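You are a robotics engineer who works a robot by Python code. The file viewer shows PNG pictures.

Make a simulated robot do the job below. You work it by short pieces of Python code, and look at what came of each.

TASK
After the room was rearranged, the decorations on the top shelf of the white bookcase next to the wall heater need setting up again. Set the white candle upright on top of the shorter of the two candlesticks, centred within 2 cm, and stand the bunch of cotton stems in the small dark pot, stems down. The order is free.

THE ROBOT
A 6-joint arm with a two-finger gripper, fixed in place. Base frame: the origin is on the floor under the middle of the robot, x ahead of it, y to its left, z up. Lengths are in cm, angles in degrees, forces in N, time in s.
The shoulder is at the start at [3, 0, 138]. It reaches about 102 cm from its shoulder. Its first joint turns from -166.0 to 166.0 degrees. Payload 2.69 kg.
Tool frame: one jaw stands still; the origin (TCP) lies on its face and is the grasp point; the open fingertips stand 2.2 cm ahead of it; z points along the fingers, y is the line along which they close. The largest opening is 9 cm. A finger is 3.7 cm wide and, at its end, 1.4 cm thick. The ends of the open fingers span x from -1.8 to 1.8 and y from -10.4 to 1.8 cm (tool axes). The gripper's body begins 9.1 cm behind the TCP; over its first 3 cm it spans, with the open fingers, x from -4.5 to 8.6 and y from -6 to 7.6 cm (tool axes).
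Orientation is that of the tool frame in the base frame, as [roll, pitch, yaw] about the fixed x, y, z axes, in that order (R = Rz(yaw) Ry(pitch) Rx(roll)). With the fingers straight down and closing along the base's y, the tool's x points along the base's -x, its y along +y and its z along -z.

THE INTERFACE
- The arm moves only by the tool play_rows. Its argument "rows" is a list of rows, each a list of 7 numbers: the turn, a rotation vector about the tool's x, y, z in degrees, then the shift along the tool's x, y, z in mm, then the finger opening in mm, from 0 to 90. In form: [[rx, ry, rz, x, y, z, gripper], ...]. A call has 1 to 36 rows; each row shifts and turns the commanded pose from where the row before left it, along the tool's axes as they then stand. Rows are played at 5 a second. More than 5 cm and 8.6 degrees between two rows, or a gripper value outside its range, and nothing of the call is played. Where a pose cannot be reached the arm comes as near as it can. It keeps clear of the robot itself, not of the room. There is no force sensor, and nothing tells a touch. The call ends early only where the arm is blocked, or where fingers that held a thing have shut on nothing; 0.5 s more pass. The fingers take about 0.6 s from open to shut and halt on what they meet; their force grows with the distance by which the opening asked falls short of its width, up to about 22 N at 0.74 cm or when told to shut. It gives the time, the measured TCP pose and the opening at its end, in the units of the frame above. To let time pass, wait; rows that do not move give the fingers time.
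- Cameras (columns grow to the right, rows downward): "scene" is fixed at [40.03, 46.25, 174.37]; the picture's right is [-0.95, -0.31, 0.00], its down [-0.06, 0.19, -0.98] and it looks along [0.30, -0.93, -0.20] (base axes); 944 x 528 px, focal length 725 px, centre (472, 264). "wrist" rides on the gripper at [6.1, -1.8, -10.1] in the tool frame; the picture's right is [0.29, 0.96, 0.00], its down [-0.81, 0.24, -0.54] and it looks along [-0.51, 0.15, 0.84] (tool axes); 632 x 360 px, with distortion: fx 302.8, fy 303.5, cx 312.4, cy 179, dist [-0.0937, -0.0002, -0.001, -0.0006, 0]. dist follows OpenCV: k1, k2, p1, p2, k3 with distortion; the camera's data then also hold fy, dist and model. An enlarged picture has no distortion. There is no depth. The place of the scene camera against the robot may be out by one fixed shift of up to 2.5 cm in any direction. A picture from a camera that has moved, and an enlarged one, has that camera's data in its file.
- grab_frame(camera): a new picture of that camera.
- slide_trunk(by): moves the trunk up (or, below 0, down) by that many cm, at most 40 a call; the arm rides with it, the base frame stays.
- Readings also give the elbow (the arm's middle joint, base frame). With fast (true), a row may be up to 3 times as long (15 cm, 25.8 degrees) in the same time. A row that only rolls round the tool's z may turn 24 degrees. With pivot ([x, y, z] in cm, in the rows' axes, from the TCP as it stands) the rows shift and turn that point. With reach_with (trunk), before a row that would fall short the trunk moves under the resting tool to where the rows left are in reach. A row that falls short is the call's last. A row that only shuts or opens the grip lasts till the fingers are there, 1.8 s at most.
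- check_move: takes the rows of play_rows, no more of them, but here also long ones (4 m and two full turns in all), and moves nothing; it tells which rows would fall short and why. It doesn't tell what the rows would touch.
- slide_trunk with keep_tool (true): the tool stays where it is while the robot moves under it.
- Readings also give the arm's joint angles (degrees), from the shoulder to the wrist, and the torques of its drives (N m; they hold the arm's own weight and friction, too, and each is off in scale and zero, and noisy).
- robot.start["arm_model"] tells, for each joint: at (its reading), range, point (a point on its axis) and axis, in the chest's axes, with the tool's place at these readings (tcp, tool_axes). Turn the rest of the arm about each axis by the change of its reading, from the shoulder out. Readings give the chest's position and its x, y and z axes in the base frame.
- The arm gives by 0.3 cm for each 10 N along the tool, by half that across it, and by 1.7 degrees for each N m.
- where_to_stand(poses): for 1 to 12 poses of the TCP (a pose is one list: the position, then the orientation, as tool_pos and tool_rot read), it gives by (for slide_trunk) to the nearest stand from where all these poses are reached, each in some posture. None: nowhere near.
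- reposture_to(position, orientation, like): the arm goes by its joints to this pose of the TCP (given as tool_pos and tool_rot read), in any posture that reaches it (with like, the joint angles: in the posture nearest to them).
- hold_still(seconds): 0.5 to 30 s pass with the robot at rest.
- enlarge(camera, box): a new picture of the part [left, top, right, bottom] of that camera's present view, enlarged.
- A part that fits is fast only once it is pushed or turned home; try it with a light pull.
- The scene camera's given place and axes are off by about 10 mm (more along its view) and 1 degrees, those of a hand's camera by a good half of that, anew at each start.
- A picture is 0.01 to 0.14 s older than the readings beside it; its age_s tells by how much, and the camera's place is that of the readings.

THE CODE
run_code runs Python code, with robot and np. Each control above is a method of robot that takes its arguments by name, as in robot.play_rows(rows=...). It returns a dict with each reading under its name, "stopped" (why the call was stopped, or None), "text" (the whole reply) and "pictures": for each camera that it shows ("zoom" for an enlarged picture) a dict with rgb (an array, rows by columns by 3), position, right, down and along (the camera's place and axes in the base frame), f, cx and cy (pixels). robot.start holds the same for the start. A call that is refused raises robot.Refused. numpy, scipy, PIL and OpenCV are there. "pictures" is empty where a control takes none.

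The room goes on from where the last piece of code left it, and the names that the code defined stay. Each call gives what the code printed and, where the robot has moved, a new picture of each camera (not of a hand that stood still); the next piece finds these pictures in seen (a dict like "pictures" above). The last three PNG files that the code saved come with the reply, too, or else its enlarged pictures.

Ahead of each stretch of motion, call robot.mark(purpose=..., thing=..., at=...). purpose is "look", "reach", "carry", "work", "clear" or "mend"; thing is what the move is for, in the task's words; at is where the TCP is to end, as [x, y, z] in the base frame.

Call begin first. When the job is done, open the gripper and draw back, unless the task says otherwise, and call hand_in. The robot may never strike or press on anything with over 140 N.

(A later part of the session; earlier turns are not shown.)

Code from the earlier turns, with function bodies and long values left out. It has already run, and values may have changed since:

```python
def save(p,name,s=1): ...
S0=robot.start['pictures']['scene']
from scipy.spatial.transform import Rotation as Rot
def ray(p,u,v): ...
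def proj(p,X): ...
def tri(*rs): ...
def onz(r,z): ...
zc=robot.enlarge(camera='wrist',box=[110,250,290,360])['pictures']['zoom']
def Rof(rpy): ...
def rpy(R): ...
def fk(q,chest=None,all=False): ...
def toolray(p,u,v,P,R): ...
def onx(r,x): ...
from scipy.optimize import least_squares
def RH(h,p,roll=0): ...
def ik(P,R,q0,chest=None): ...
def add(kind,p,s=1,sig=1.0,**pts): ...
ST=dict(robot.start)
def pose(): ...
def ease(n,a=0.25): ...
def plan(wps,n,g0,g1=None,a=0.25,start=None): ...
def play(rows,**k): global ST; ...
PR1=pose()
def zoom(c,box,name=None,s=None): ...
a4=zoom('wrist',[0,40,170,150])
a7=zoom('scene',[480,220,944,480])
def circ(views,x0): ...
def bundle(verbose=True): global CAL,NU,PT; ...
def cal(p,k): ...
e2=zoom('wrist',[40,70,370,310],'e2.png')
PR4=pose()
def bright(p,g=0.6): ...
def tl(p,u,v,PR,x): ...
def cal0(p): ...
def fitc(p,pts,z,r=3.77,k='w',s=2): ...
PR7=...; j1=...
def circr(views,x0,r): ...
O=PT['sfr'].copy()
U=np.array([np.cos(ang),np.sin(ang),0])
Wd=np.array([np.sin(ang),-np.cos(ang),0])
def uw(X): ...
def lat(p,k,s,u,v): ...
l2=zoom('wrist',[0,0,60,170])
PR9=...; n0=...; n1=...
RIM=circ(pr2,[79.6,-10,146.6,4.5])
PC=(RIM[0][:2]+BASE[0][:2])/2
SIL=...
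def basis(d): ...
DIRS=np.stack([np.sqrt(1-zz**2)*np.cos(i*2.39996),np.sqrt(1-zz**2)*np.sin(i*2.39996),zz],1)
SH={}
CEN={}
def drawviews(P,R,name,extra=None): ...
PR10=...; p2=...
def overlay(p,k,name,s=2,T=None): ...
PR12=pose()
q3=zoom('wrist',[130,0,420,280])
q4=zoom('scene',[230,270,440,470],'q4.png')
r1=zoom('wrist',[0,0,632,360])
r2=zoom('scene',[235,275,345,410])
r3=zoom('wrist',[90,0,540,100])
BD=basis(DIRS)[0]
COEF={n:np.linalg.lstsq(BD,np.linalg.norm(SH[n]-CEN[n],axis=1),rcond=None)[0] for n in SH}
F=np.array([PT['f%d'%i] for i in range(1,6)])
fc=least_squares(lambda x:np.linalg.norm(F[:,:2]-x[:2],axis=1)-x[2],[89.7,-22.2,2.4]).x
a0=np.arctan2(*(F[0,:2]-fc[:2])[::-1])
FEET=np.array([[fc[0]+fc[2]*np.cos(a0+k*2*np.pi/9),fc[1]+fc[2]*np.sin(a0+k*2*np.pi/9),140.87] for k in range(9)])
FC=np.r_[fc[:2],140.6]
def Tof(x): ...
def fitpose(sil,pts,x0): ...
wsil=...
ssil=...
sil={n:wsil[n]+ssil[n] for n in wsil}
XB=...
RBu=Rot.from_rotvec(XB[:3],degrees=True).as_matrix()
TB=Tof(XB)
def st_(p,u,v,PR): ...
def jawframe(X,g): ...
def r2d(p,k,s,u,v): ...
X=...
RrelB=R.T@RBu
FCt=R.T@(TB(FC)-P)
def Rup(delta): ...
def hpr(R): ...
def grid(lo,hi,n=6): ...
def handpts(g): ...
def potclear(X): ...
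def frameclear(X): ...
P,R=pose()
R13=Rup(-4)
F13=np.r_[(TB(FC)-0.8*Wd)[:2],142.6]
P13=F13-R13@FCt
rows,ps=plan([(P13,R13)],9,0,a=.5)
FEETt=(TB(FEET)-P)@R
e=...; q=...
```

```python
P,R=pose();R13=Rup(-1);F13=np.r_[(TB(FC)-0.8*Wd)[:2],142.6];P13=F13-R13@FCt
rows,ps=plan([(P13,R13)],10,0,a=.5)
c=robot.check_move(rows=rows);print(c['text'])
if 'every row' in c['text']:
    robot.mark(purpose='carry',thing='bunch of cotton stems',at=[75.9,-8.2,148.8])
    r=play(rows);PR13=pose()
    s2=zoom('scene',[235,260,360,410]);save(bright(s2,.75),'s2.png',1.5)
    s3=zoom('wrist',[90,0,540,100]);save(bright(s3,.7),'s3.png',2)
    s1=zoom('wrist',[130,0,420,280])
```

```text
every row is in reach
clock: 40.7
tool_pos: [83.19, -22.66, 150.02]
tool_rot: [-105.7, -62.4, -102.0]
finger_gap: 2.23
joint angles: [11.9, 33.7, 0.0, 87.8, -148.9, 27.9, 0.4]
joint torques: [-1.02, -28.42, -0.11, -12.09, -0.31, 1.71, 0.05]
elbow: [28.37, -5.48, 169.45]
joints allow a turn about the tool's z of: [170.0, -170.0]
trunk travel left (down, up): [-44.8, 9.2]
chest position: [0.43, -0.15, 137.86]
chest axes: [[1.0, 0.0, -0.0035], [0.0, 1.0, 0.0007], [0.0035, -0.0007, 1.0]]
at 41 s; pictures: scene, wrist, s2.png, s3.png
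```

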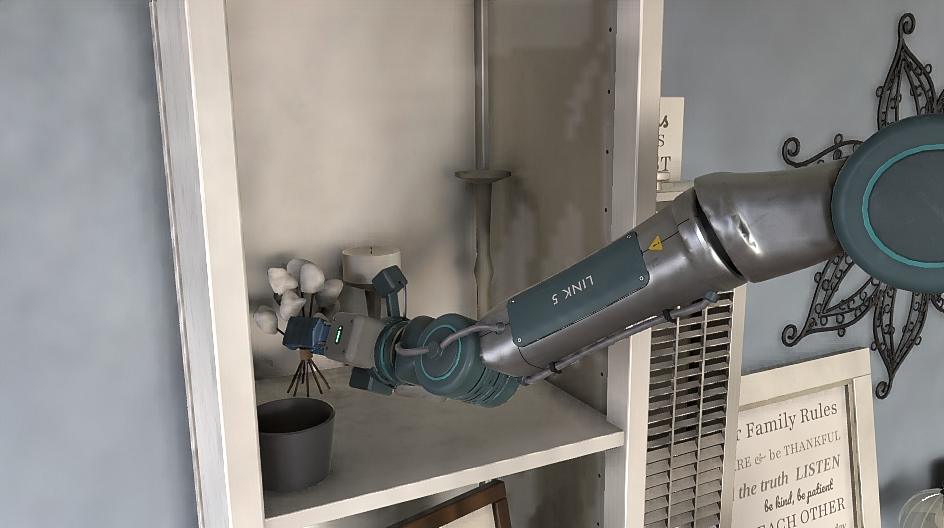

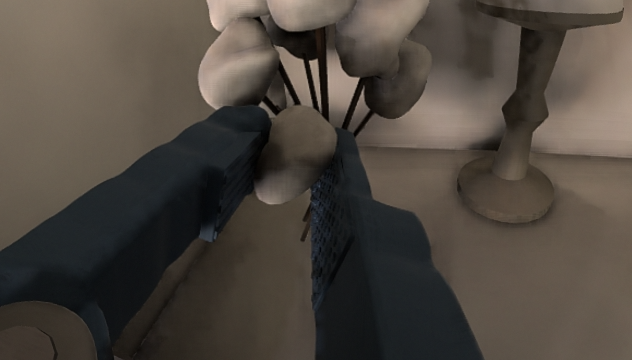

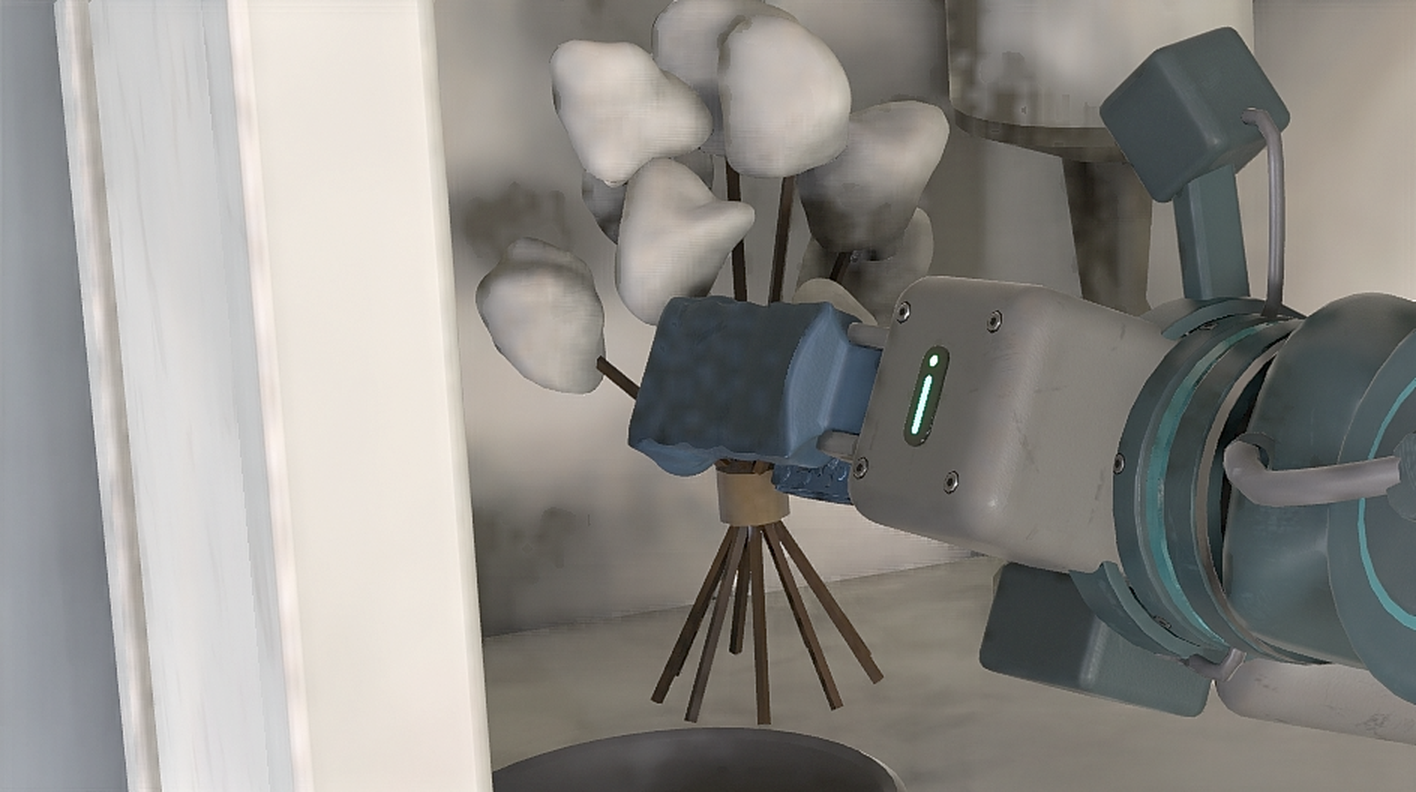

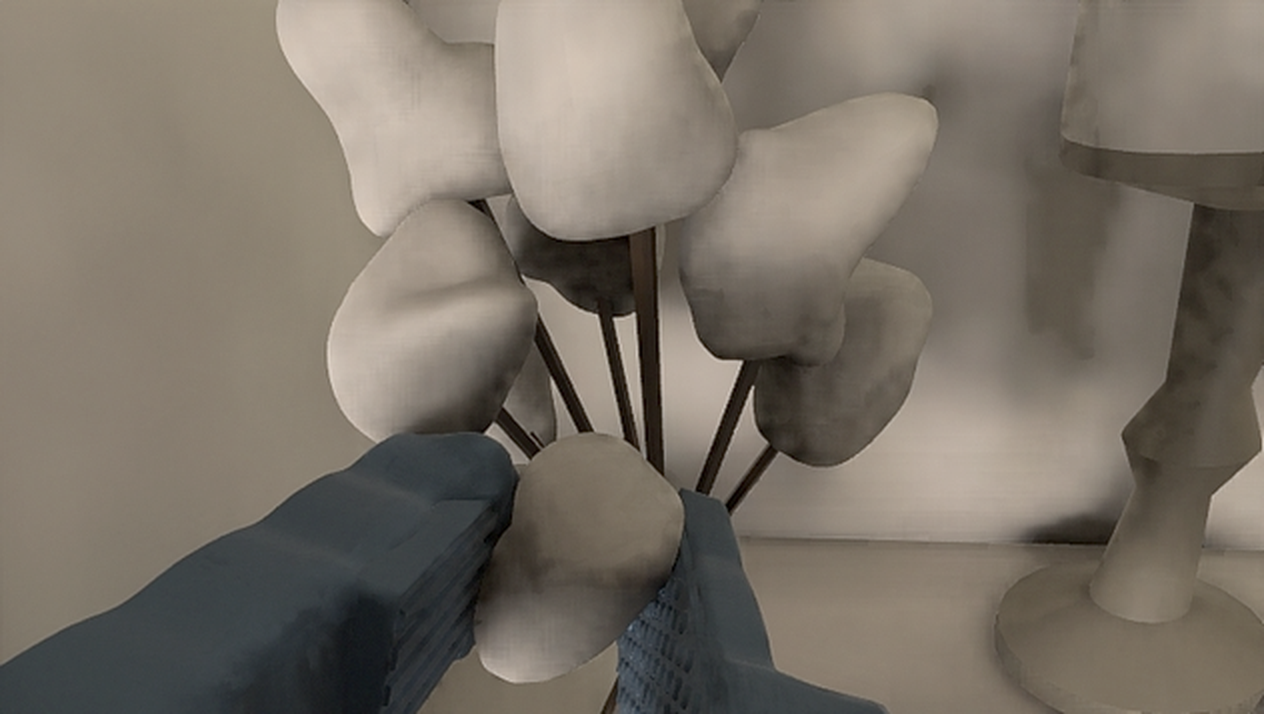

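```python
wsil={'FL':[(s3,'w',2,[(530,461),(560,439),(595,432),(630,446),(665,478),(684,518),(671,575),(625,632),(570,673),(520,683),(485,667)])],
'LM':[(s3,'w',2,[(375,442),(341,407),(327,352),(343,296),(388,237),(437,198),(483,209),(513,255),(538,305),(524,360),(499,412)])],
'RM':[(s3,'w',2,[(775,128),(835,104),(890,93),(928,102),(938,130),(910,197),(864,258),(845,330),(817,365),(728,359),(695,330),(679,260)])],
'FT':[(s3,'w',2,[(497,10),(496,100),(508,182),(532,226),(582,241),(655,228),(710,200),(738,148),(722,85),(690,20)])]}
ssil={'FL':[(s2,'s',1.5,[(795,298),(815,279),(845,290),(873,318)])],
'RM':[(s2,'s',1.5,[(852,114),(900,101),(935,105),(949,128),(938,165),(917,208),(895,257),(835,252),(808,225)])],
'FT':[(s2,'s',1.5,[(719,70),(728,35),(760,15),(805,27),(838,62),(851,105),(842,150),(800,174),(760,177),(728,160)])],
'LM':[(s2,'s',1.5,[(660,157),(695,175),(745,202),(754,218),(715,280),(617,275),(622,205),(635,315)])]}
sil={n:wsil[n]+ssil[n] for n in wsil}
P,R=pose();Rg=R@RrelB
x0=np.r_[Rot.from_matrix(Rg).as_rotvec(degrees=True),P+R@FCt-Rg@(FC-CEN['FL'])-CEN['FL']]
XB=fitpose(sil,[(FEET,s2,'s',1.5,x) for x in [(657,700),(691,720),(764,723),(837,707),(878,681),(736,653)]]+[(PT['band'],s2,'s',1.5,(753,492))],x0);print(x0.round(2),XB.round(2))
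RBu=Rot.from_rotvec(XB[:3],degrees=True).as_matrix();TB=Tof(XB)
RrelB=R.T@RBu;FCt=R.T@(TB(FC)-P);print(hpr(Rup(0)),FCt)
def back(r_): return RBu.T@(r_[0]-XB[3:]-CEN['FL'])+CEN['FL'],RBu.T@r_[1]
def fitshape(n,rs,c0):
    oo=np.array([r_[0] for r_ in rs]);dd=np.array([r_[1] for r_ in rs])
    c=least_squares(lambda x:np.linalg.norm(np.cross(x-oo,dd),axis=1)-1.72,c0).x
    t=((c-oo)*dd).sum(1)[:,None]+np.linspace(-2.2,2.2,45);X=oo[:,None]+t[...,None]*dd[:,None]-c
    rr=np.linalg.norm(X,axis=-1);Bm,ls=basis(X/rr[...,None]);a0=np.zeros(len(ls));a0[0]=1.7
    sg=np.array([.1,.12,.09,.06,.03,.015])[ls]
    s=least_squares(lambda a:np.r_[(rr-Bm@a).min(1)/.05,(a-a0)/sg],a0)
    SH[n]=c+DIRS*(BD@s.x)[:,None];CEN[n]=c;COEF[n]=s.x
    print(n,c.round(2),(np.sqrt(np.mean(s.fun[:len(rs)]**2))*.05).round(3),'u ext',((SH[n]-FC)@U).max().round(2),SH[n][:,2].min())
rs=[ray(cal(p,k),u/s,v/s) for p,k,s,pts in SIL['LL'][:4] for u,v in pts if (u,v)!=(345,165)]
rs+=[back(ray(cal(s2,'s'),u/1.5,v/1.5)) for u,v in [(476,297),(485,275),(505,255),(520,238),(550,245),(585,264),(604,315),(603,372),(582,393),(540,386),(505,358),(485,325)]]
rs+=[back(ray(cal(s3,'w'),u/2,v/2)) for u,v in [(549,375),(555,430)]]
fitshape('LL',rs,CEN['LL'])
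rs=[ray(cal(p,k),u/s,v/s) for p,k,s,pts in SIL['LT'] if p is not l2 for u,v in pts]
rs+=[back(ray(cal(s2,'s'),u/1.5,v/1.5)) for u,v in [(550,65),(565,42),(630,43),(660,68),(695,90),(712,125),(695,150),(615,185),(585,168),(556,110)]]
fitshape('LT',rs,CEN['LT'])
for dl in (2,0,-3,-6):
  for off in ((-.55,0),):
   for tp in (0,3):
    Rr=Rup(dl);ax=np.cross([0,0,1],Rr[:,2]);ax/=np.linalg.norm(ax)
    Rr=Rot.from_rotvec(tp*U,degrees=True).as_matrix()@Rr
    Fp=np.r_[PC,141.2+2.5*np.radians(tp)]+off[0]*U+off[1]*Wd;Pp=Fp-Rr@FCt;Rz=Rr@RrelB
    out=[(g,k,round(potclear(v@Rr.T+Pp),2),round(frameclear(v@Rr.T+Pp),2)) for g in (2.23,3.2) for k,v in handpts(g).items() if k=='jaw' or (g<3 and k=='fix')]
    print(dl,tp,hpr(Rr),Pp.round(2),out,{n:round(frameclear((SH[n]-FC)@Rz.T+Fp),2) for n in ('LL','LM','LT')})
```

```text
rms 0.086 [-0.03 -0.   -0.04 -0.05 -0.03 -0.02 -0.06 -0.02 -0.03 -0.04 -0.05  0.05
 -0.   -0.01  0.02  0.07  0.05 -0.01 -0.03 -0.03  0.01]
[-0.3   0.33 -0.85 -3.09 -2.56  1.98] [-0.41  0.89 -0.12 -3.08 -2.59  2.14]
[-25.8   6.6  27.5] [-5.78944747  3.54276314  4.80585106]
LL [ 93.84 -21.02 149.57] 0.061 u ext 5.35 147.7559984224438
LT [ 90.97 -20.2  154.39] 0.112 u ext 3.81 152.944315889734
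2 0 [-23.8   6.6  27.5] [ 75.73  -8.35 148.48] [(2.23, 'jaw', 1.19, 1.16), (2.23, 'fix', 0.08, 4.45), (3.2, 'jaw', 1.7, 0.22)] {'LL': 0.19, 'LM': 1.58, 'LT': 1.8}
2 3 [-23.6   9.4  28.6] [ 76.    -8.62 148.8 ] [(2.23, 'jaw', 1.54, 1.27), (2.23, 'fix', 0.28, 4.56), (3.2, 'jaw', 2.0, 0.33)] {'LL': 0.19, 'LM': 1.87, 'LT': 1.8}
0 0 [-25.8   6.6  27.5] [ 75.8   -8.23 148.48] [(2.23, 'jaw', 1.19, 1.05), (2.23, 'fix', 0.06, 4.38), (3.2, 'jaw', 1.7, 0.08)] {'LL': 0.24, 'LM': 1.53, 'LT': 1.78}
0 3 [-25.6   9.4  28.5] [ 76.07  -8.5  148.8 ] [(2.23, 'jaw', 1.54, 1.13), (2.23, 'fix', 0.28, 4.48), (3.2, 'jaw', 1.99, 0.26)] {'LL': 0.24, 'LM': 1.83, 'LT': 1.78}
-3 0 [-28.8   6.6  27.5] [ 75.92  -8.06 148.48] [(2.23, 'jaw', 1.19, 0.9), (2.23, 'fix', 0.03, 4.26), (3.2, 'jaw', 1.69, 0.02)] {'LL': 0.33, 'LM': 1.46, 'LT': 1.76}
-3 3 [-28.7   9.5  28.3] [ 76.19  -8.33 148.81] [(2.23, 'jaw', 1.54, 0.91), (2.23, 'fix', 0.28, 4.34), (3.2, 'jaw', 1.98, 0.02)] {'LL': 0.33, 'LM': 1.78, 'LT': 1.76}
-6 0 [-31.8   6.6  27.5] [ 76.05  -7.89 148.48] [(2.23, 'jaw', 1.19, 0.68), (2.23, 'fix', 0.01, 4.11), (3.2, 'jaw', 1.69, 0.0)] {'LL': 0.44, 'LM': 1.4, 'LT': 1.74}
-6 3 [-31.7   9.5  28.2] [ 76.32  -8.16 148.81] [(2.23, 'jaw', 1.53, 0.71), (2.23, 'fix', 0.28, 4.18), (3.2, 'jaw', 1.97, 0.0)] {'LL': 0.44, 'LM': 1.74, 'LT': 1.74}
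at 41 s; pictures: none, as the robot has not moved
```

```python
P,R=pose()
RP=Rot.from_rotvec(1.5*U,degrees=True).as_matrix()@Rup(0.5)
FP=np.r_[PC,141.27]-0.55*U+0.1*Wd
F0=P+R@FCt
way=[F0+[0,0,4.2]-1.6*Wd+0.1*U, np.r_[(F0-6*Wd+1.2*U)[:2],148.7], np.r_[(FP+2.5*Wd-1.0*U)[:2],148.7], np.r_[(FP-0.45*U)[:2],147.2], np.r_[(FP-0.4*U)[:2],143.6]]
rows,ps=plan([(f-RP@FCt,RP) for f in way],24,0,a=.3)
FEETt=(TB(FEET)-P)@R;SHt={n:(TB(SH[n])-P)@R for n in SH}
legs=np.concatenate([FEETt+t*((TB(PT['band'])-P)@R-FEETt) for t in (0,.3,.6)])
q=np.array(ST['joint angles'])
for p_,r_ in ps[1::2]:
    q,e=ik(p_,r_,q,ST['chest position']);J=fk(q,ST['chest position'],True)[2];H=np.concatenate(list(handpts(2.23).values()))@r_.T+p_
    print(p_.round(1),q.round(),uw(J[5]),'legs',round(potclear(legs@r_.T+p_),1),'hand',round(potclear(H),1),round(frameclear(H),1),'LL',round(frameclear(SHt['LL']@r_.T+p_),1))
print(robot.check_move(rows=rows)['text'])
def bollclear(g,d):
    out={}
    for k,v in handpts(g).items():
        if k=='body':continue
        X=((v+d)@R.T+P-XB[3:]-CEN['FL'])@RBu+CEN['FL']
        for n in ('FL','LM','RM'):
            Y=X-CEN[n];rr=np.linalg.norm(Y,axis=1);c=(rr-basis(Y/rr[:,None])[0]@COEF[n]).min()
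            if c<.8: out[k+n]=round(float(c),2)
    return out
for g,d in [(2.23,(0,0,0)),(3.0,(0,0,0)),(3.3,(0,.3,0)),(3.4,(.15,.4,-.2)),(3.6,(.2,.5,-.5)),(3.8,(.2,.5,-1)),(3.8,(.2,.5,-1.5)),(4,(.2,.5,-2)),(4.2,(.2,.5,-3))]: print(g,d,bollclear(g,np.array(d)))
```

```text
[ 83.1 -22.6 150.6] [  12.   34.    0.   87. -148.   27.   -1.] [ 20.51  -3.62 153.66] legs 9.3 hand 2.8 7.0 LL 5.2
[ 82.9 -22.4 152.2] [  12.   32.    0.   87. -146.   25.   -2.] [ 20.38  -3.92 155.36] legs 9.0 hand 4.1 7.1 LL 5.3
[ 82.3 -21.8 154. ] [  11.   30.    0.   87. -143.   23.   -5.] [ 20.25  -4.68 157.29] legs 8.1 hand 5.7 7.1 LL 5.2
[ 81.3 -20.4 155.3] [  10.   28.    0.   89. -140.   24.   -7.] [ 20.5   -6.38 158.63] legs 6.6 hand 6.7 6.8 LL 5.0
[ 79.9 -18.1 156.1] [   8.   25.    0.   92. -137.   25.  -10.] [ 21.22  -8.95 159.37] legs 4.5 hand 7.3 6.1 LL 4.2
[ 79.  -15.8 156.1] [   6.   24.    0.   94. -134.   27.  -12.] [ 22.14 -11.27 159.39] legs 2.7 hand 7.5 5.2 LL 3.3
[ 78.1 -13.4 156.1] [   3.   22.    0.   97. -131.   29.  -14.] [ 23.25 -13.62 159.39] legs 2.4 hand 7.2 3.9 LL 2.2
[ 77.1 -11.1 156.1] [   1.   21.    0.   99. -129.   31.  -15.] [ 24.19 -15.88 159.39] legs 2.3 hand 7.5 2.6 LL 1.3
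[ 75.8  -9.  155. ] [  -1.   20.    0.  102. -128.   34.  -14.] [ 24.75 -18.33 158.35] legs 1.4 hand 6.4 1.7 LL 0.7
[ 75.7  -8.8 153.3] [  -2.   21.    0.  104. -131.   36.  -11.] [ 24.81 -18.57 156.62] legs 0.8 hand 4.7 1.6 LL 0.7
[ 75.7  -8.8 151.6] [  -2.   22.    0.  105. -133.   38.   -8.] [ 24.83 -18.57 154.96] legs 0.8 hand 3.0 1.5 LL 0.6
[ 75.7  -8.7 151. ] [  -2.   22.    0.  105. -134.   38.   -7.] [ 24.84 -18.56 154.29] legs 0.8 hand 2.4 1.5 LL 0.6
every row is in reach
2.23 (0, 0, 0) {'jawFL': 0.08, 'jawLM': -0.44, 'fixFL': -0.34}
3.0 (0, 0, 0) {'jawLM': -0.56, 'fixFL': -0.34}
3.3 (0, 0.3, 0) {'jawLM': -0.57, 'fixFL': -0.0}
3.4 (0.15, 0.4, -0.2) {'jawLM': -0.52, 'fixFL': 0.1}
3.6 (0.2, 0.5, -0.5) {'jawLM': -0.3, 'fixFL': 0.21}
3.8 (0.2, 0.5, -1) {'jawLM': 0.13, 'fixFL': 0.21}
3.8 (0.2, 0.5, -1.5) {'jawLM': 0.57, 'fixFL': 0.22}
4 (0.2, 0.5, -2) {'fixFL': 0.22}
4.2 (0.2, 0.5, -3) {'fixFL': 0.39}
at 41 s; pictures: scene, wrist
```

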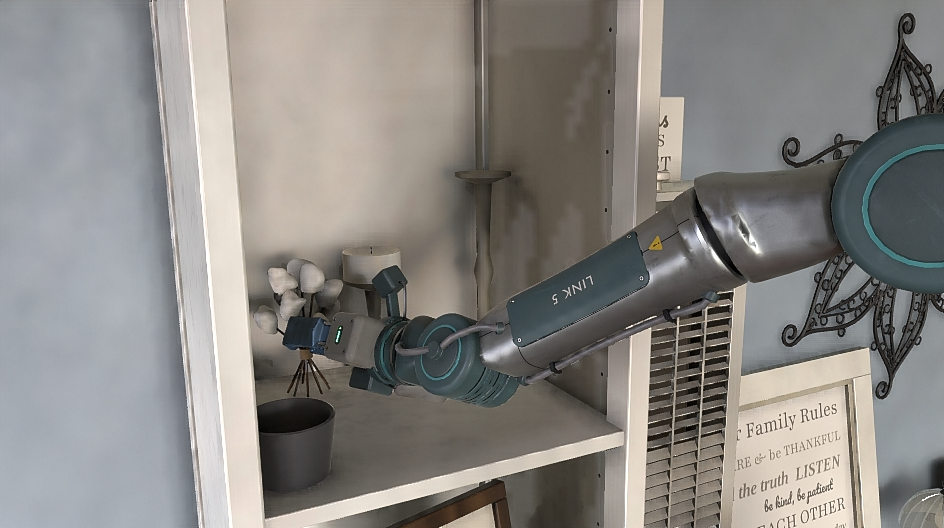

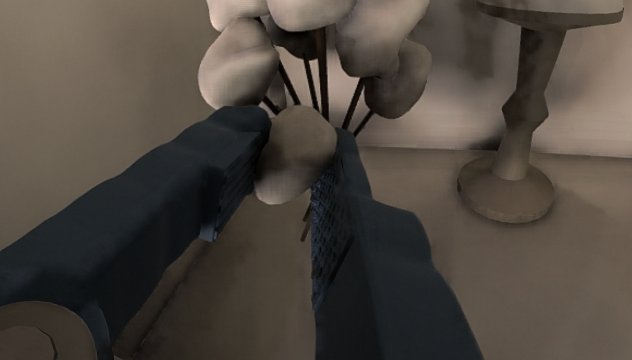

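```python
robot.mark(purpose='carry',thing='bunch of cotton stems',at=(FP-RP@FCt).tolist())
r=play(rows);PR14=pose()
t1=zoom('scene',[225,280,375,500]);save(bright(t1,.7),'t1.png',1.5)
t2=zoom('wrist',[0,0,632,360]);save(bright(t2,.6),'t2.png',2)
t3=zoom('scene',[240,350,360,440]);save(bright(t3,.55),'t3.png',1.5)
P,R=pose();print(uw(P+R@FCt),uw(FP),hpr(R),hpr(RP))
```

```text
clock: 45.7
tool_pos: [75.8, -8.6, 150.92]
tool_rot: [-106.2, -61.2, -101.0]
finger_gap: 2.23
joint angles: [-1.6, 22.0, 0.0, 105.6, -134.0, 38.6, -7.3]
joint torques: [-1.38, -23.01, -0.32, -11.36, -0.57, 1.53, 0.04]
elbow: [21.63, 0.54, 174.03]
joints allow a turn about the tool's z of: [180.0, -160.0]
trunk travel left (down, up): [-44.8, 9.2]
chest position: [0.47, 0.05, 137.94]
chest axes: [[1.0, 0.0, -0.003], [0.0, 1.0, 0.0], [0.003, 0.0, 1.0]]
[ 33.87   7.36 143.56] [ 34.11   7.36 141.27] [-25.3   7.7  27.8] [-25.2   8.   28. ]
at 46 s; pictures: scene, wrist, t1.png, t2.png, t3.png
```

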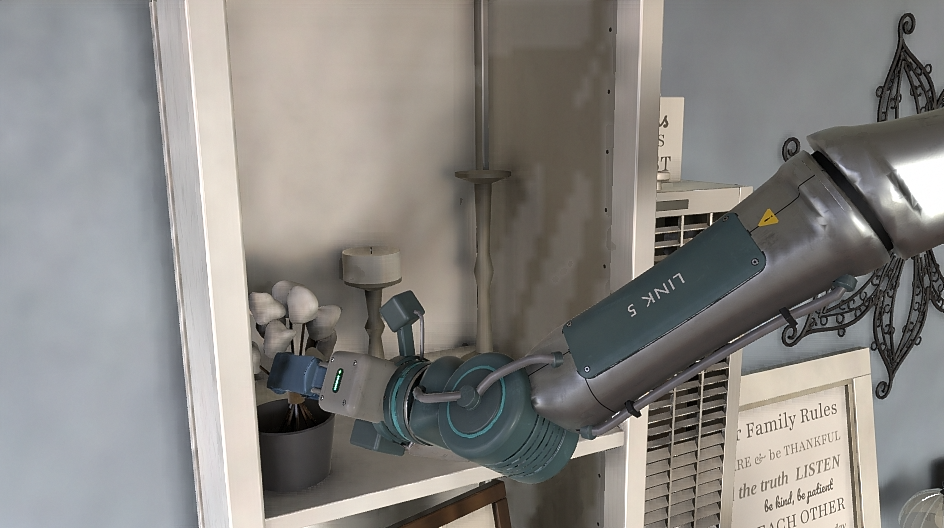

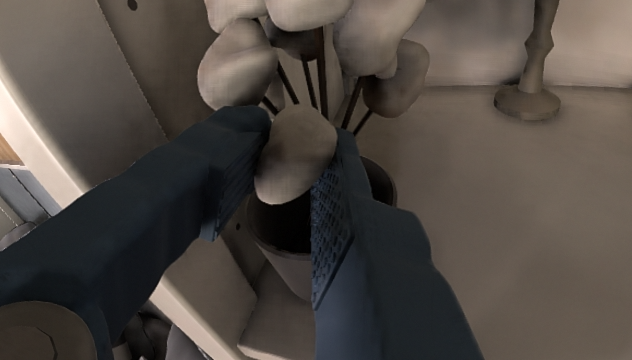

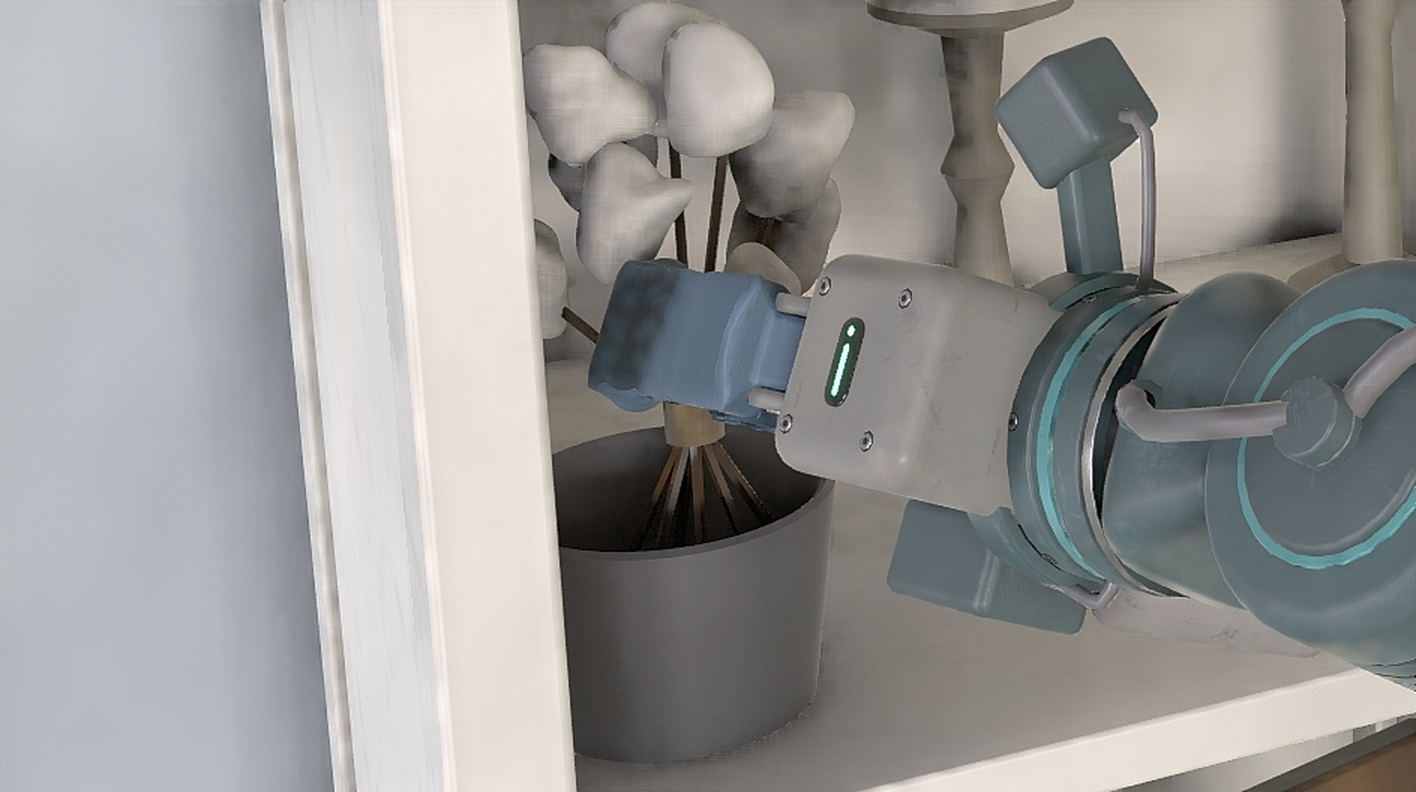

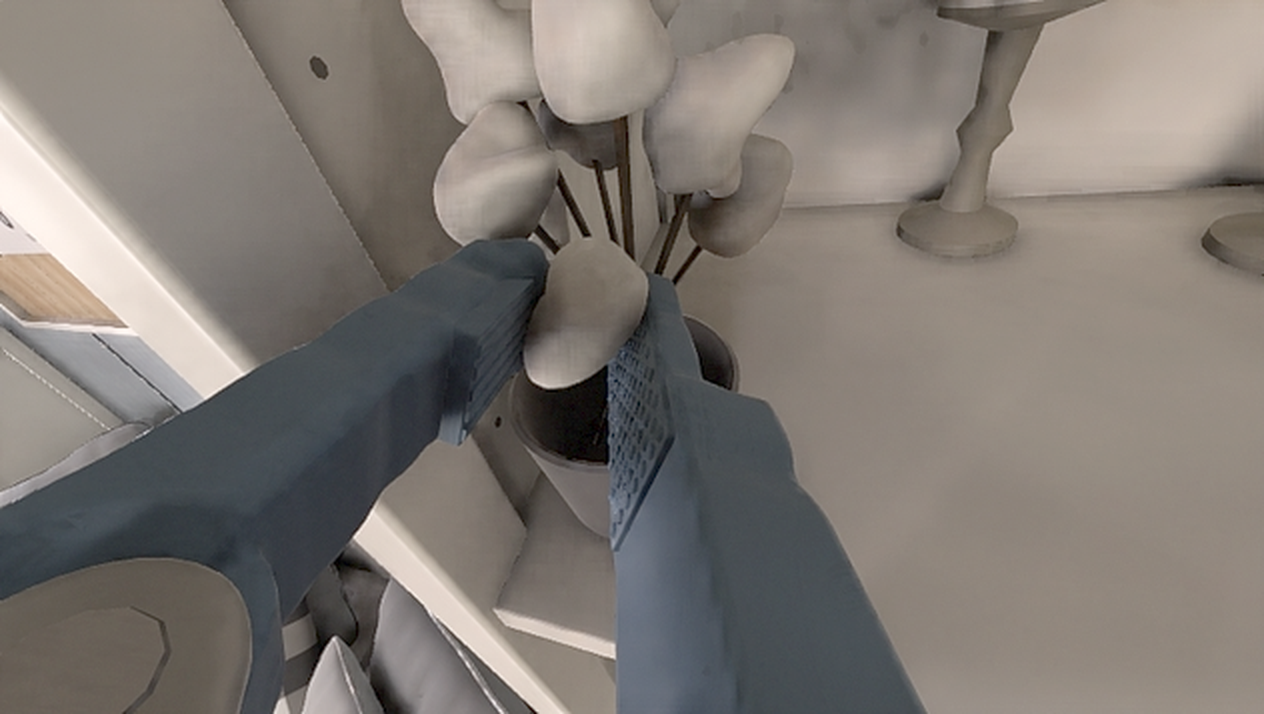

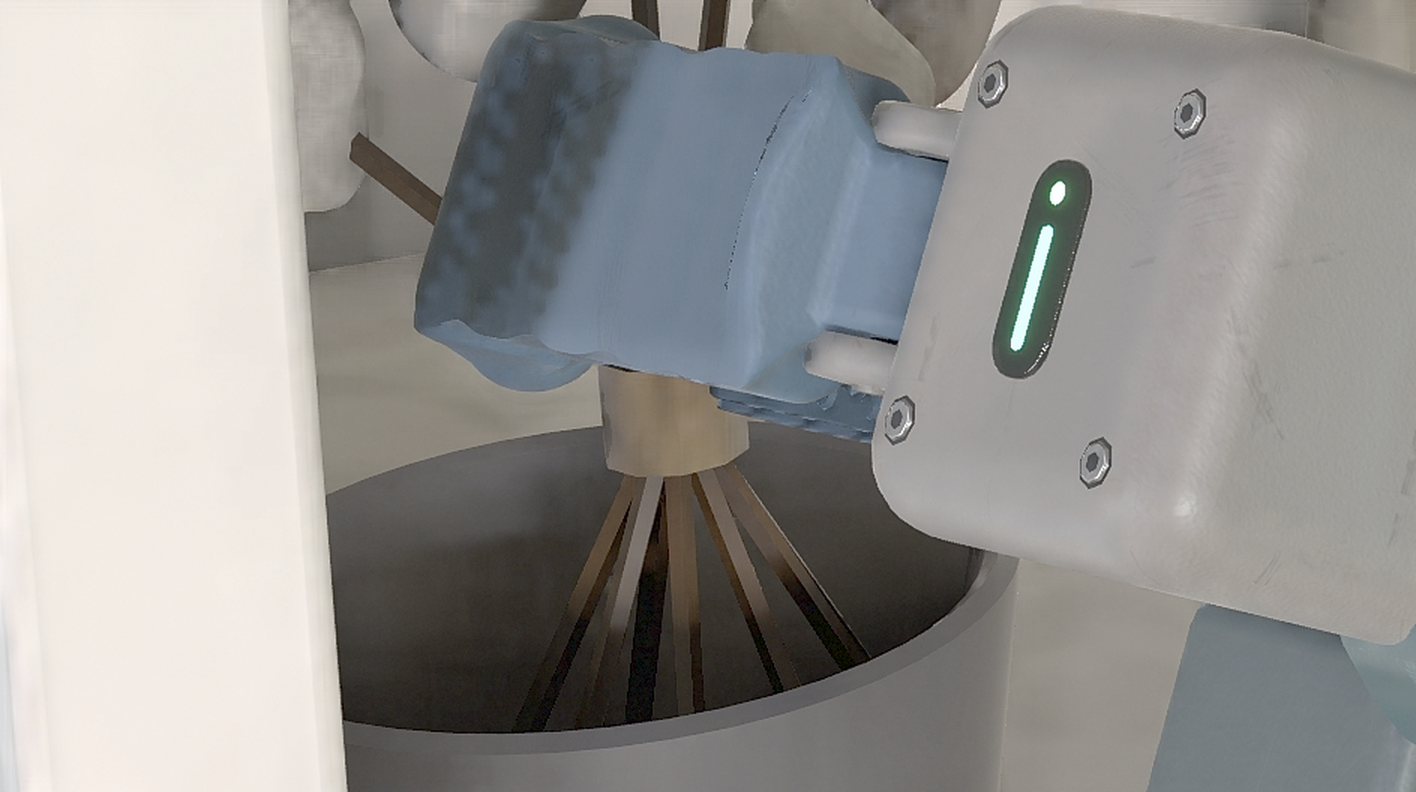

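```python
P,R=pose()
wsil={'FL':[(t2,'w',2,[(550,256),(570,240),(592,237),(620,248),(646,280),(641,320),(612,358),(580,382),(550,388),(528,378)])],
'LM':[(t2,'w',2,[(462,246),(440,222),(433,190),(443,157),(468,125),(500,101),(527,110),(557,163),(550,195),(535,228)])],
'RM':[(t2,'w',2,[(700,55),(735,40),(765,33),(790,38),(795,55),(778,95),(752,130),(740,180),(725,196),(668,192),(652,178),(643,135)])],
'FT':[(t2,'w',2,[(533,10),(534,60),(540,92),(553,116),(585,123),(625,115),(657,98),(674,65),(663,25)])]}
ssil={'FL':[(t1,'s',1.5,[(727,262),(748,242),(775,254),(799,280)])],
'RM':[(t1,'s',1.5,[(777,99),(815,90),(845,94),(855,115),(845,148),(828,182),(808,218),(755,216),(733,180)])],
'FT':[(t1,'s',1.5,[(663,65),(672,35),(700,22),(738,33),(765,62),(774,95),(767,132),(732,153),(700,157),(670,140)])],
'LM':[(t1,'s',1.5,[(617,142),(645,156),(685,179),(694,192),(660,245),(577,243),(582,185),(592,277)])]}
sil={n:wsil[n]+ssil[n] for n in wsil};Rg=R@RrelB
x0=np.r_[Rot.from_matrix(Rg).as_rotvec(degrees=True),P+R@FCt-Rg@(FC-CEN['FL'])-CEN['FL']]
XB=fitpose(sil,[(PT['band'],t3,'s',1.5,(675,402))],x0);print(x0.round(2),XB.round(2))
RBu=Rot.from_rotvec(XB[:3],degrees=True).as_matrix();TB=Tof(XB)
print('feet centre',uw(TB(FC)),'lean u,w',np.degrees([RBu[:,2]@U,RBu[:,2]@Wd]),'LL',uw(TB(SH['LL']))[:,0].max())
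rim=circr([(t2,'w',2,[(513,382),(510,410),(520,437),(545,459),(580,470),(607,472),(688,317),(715,332),(735,358),(739,385)]),(t3,'s',1.5,[(328,495),(450,452),(600,426),(345,748),(480,756),(650,742),(850,695),(970,632),(1015,570)])],RIM[0][:3],4.5);print(rim,uw(rim[0]))
print('stile',uw([onz(ray(cal(t2,'w'),u/2,v/2),140.6) for u,v in [(526,527),(495,609)]]))
```

```text
rms 0.099 [-0.15 -0.08 -0.05]
[  0.81   0.89   0.44 -10.47  11.44   3.05] [  0.58   1.88   1.1  -10.67  11.53   3.14]
feet centre [ 33.71   7.07 143.61] lean u,w [0.93200765 1.72822189] LL 39.24
(array([ 79.65, -10.  , 146.53]), np.float64(0.11)) [ 34.71   7.3  146.53]
stile [[ 3.894e+01  3.300e+00  1.406e+02]
 [ 3.866e+01 -8.000e-02  1.406e+02]]
at 46 s; pictures: none, as the robot has not moved
```

```python
P,R=pose();RrelB=R.T@RBu;FCt=R.T@(TB(FC)-P)
RP=Rot.from_rotvec(-0.8*np.cross([0,0,1],U),degrees=True).as_matrix()@R
FP=O*[1,1,0]+34.12*U+7.35*Wd+[0,0,141.28];PP=FP-RP@FCt;Rz=RP@RrelB
print(PP,np.degrees([Rz[:,2]@U,Rz[:,2]@Wd]),{k:(round(potclear(v@RP.T+PP),2),round(frameclear(v@RP.T+PP),2)) for k,v in handpts(2.23).items()},frameclear((SH['LL']-FC)@Rz.T+FP))
rows,ps=plan([(PP,RP)],7,0,a=.5)
robot.mark(purpose='carry',thing='bunch of cotton stems',at=PP.tolist())
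r=play(rows);PR15=pose()
u1=zoom('scene',[225,280,375,500]);save(bright(u1,.7),'u1.png',1.5)
u2=zoom('wrist',[0,0,632,360]);save(bright(u2,.6),'u2.png',2)
P,R=pose();print(uw(P+R@FCt),hpr(R))
```

```text
[ 76.21140311  -8.58103447 148.57471289] [0.13241269 1.72822189] {'jaw': (1.38, 1.09), 'fix': (0.11, 4.47), 'body': (8.32, 6.42)} 0.17999999999999972
clock: 47.4
tool_pos: [76.19, -8.62, 148.54]
tool_rot: [-105.3, -60.4, -102.0]
finger_gap: 2.23
joint angles: [-1.6, 24.3, 0.0, 106.2, -136.8, 40.9, -2.9]
joint torques: [-1.94, -23.25, -0.11, -10.85, -0.84, 1.32, 0.08]
elbow: [23.45, 0.86, 173.43]
joints allow a turn about the tool's z of: [170.0, -170.0]
trunk travel left (down, up): [-44.8, 9.2]
chest position: [0.46, 0.02, 137.94]
chest axes: [[1.0, -0.0001, -0.0029], [0.0001, 1.0, 0.0002], [0.0029, -0.0002, 1.0]]
[ 34.08   7.36 141.24] [-25.4   7.5  28.7]
at 47 s; pictures: scene, wrist, u1.png, u2.png
```

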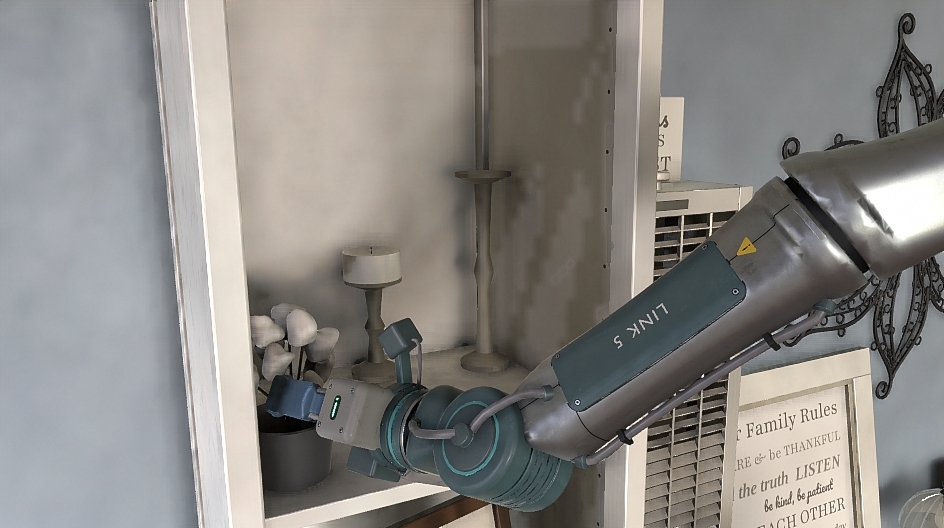

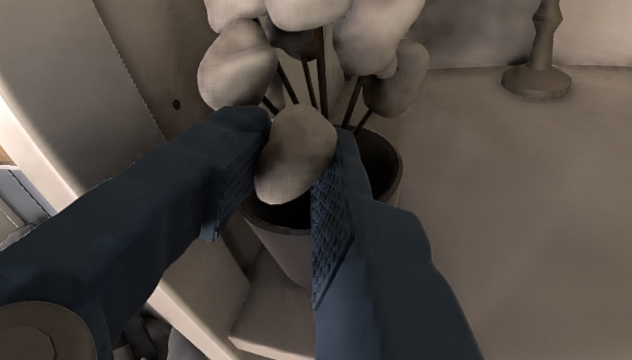

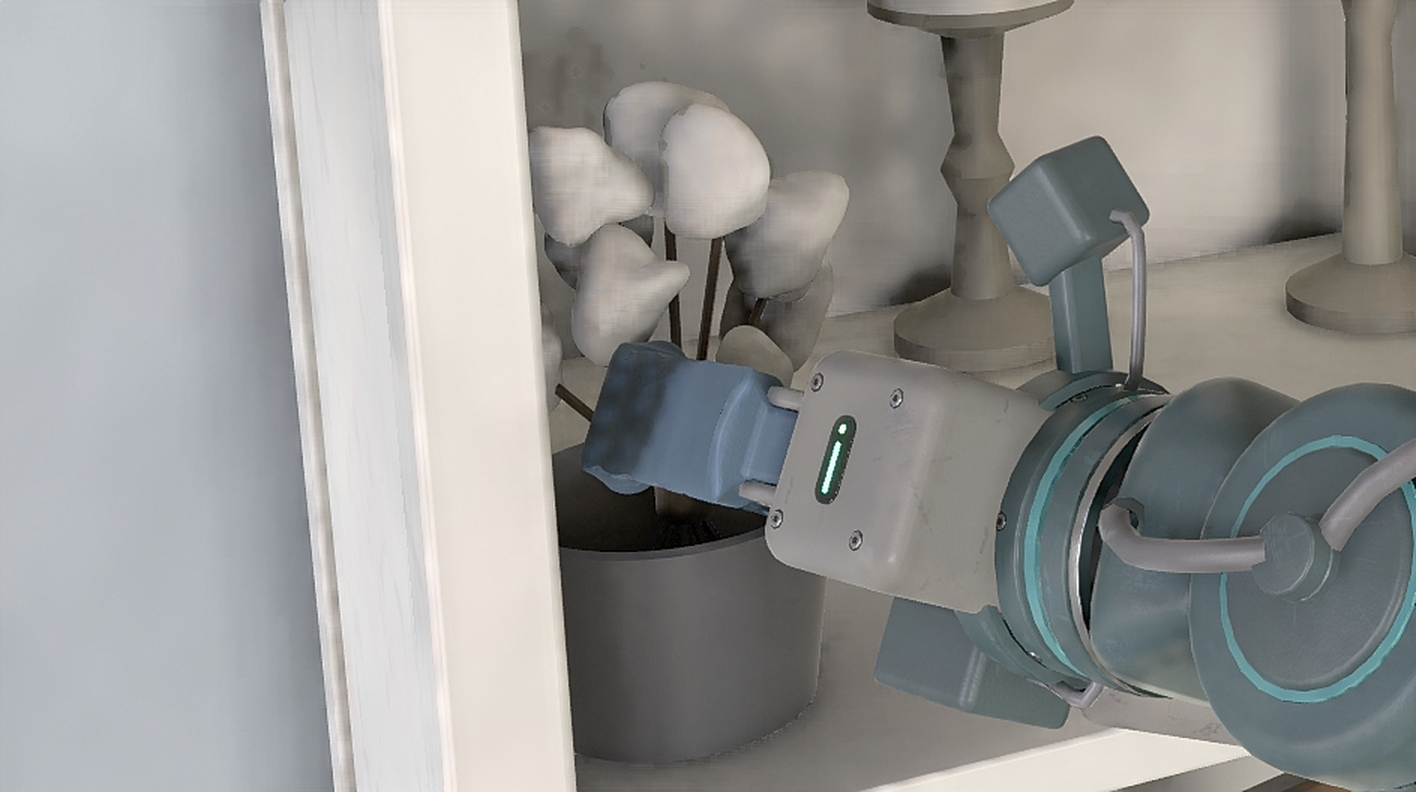

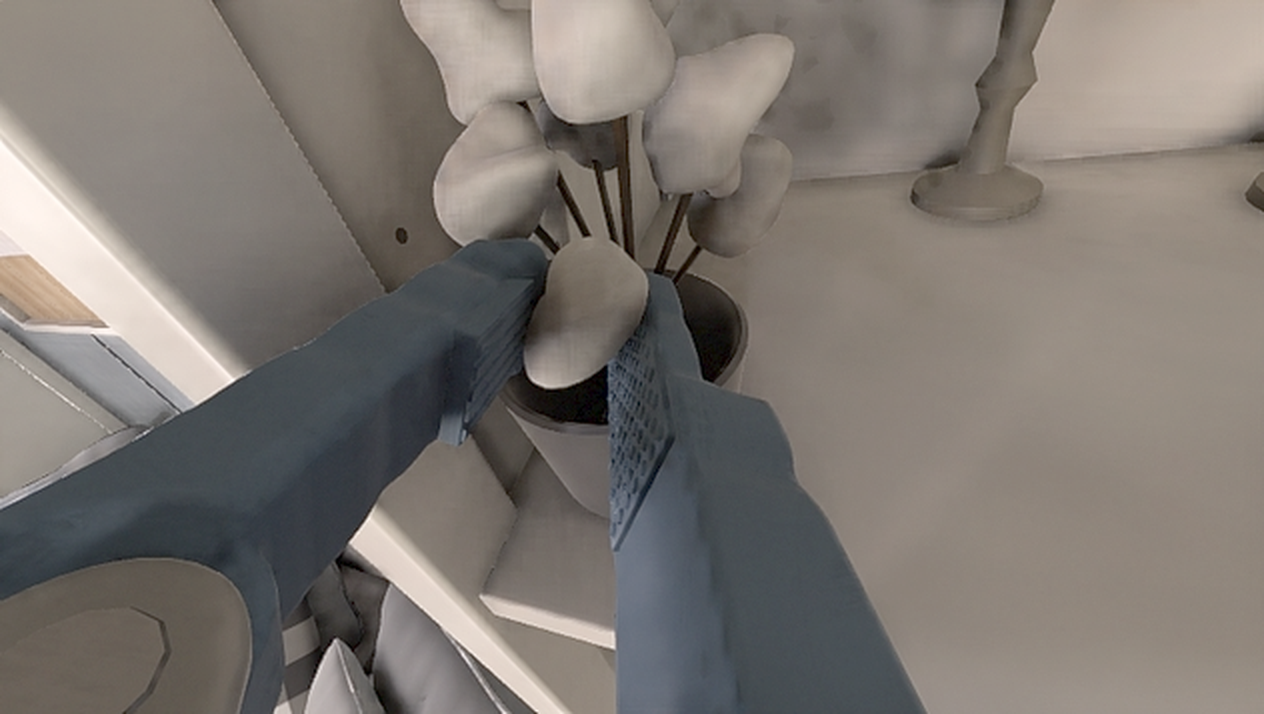

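```python
P,R=pose();h=np.radians(hpr(R)[0]);rh=np.array([np.sin(h),-np.cos(h),0]);up=np.array([0,0,1.])
def row(right,u_,back,g): return [0,0,0]+[float(x) for x in R.T@(right*rh+u_*up)-np.array([0,0,back])]+[g]
PE=P+1.2*rh+3*up-14*R[:,2]
robot.mark(purpose='clear',thing='bunch of cotton stems',at=PE.tolist())
r=play([row(0,0,0,27),row(2.5,.5,1,31.5),row(2.5,.7,4,35.5)])
v1=zoom('scene',[225,280,375,500]);save(bright(v1,.7),'v1.png',1.5)
v2=zoom('wrist',[0,0,632,360]);save(bright(v2,.6),'v2.png',2)
```

```text
clock: 49.1
tool_pos: [75.62, -8.96, 148.76]
tool_rot: [-105.6, -60.3, -101.7]
finger_gap: 3.57
joint angles: [-1.3, 23.5, 0.0, 107.2, -137.3, 40.8, -2.5]
joint torques: [-0.92, -23.69, -0.03, -10.53, -0.58, 1.5, 0.07]
elbow: [23.01, 0.3, 173.82]
joints allow a turn about the tool's z of: [170.0, -170.0]
trunk travel left (down, up): [-44.8, 9.2]
chest position: [0.48, 0.05, 137.94]
chest axes: [[1.0, 0.0, -0.0031], [0.0, 1.0, 0.0], [0.0031, 0.0, 1.0]]
at 49 s; pictures: scene, wrist, v1.png, v2.png
```

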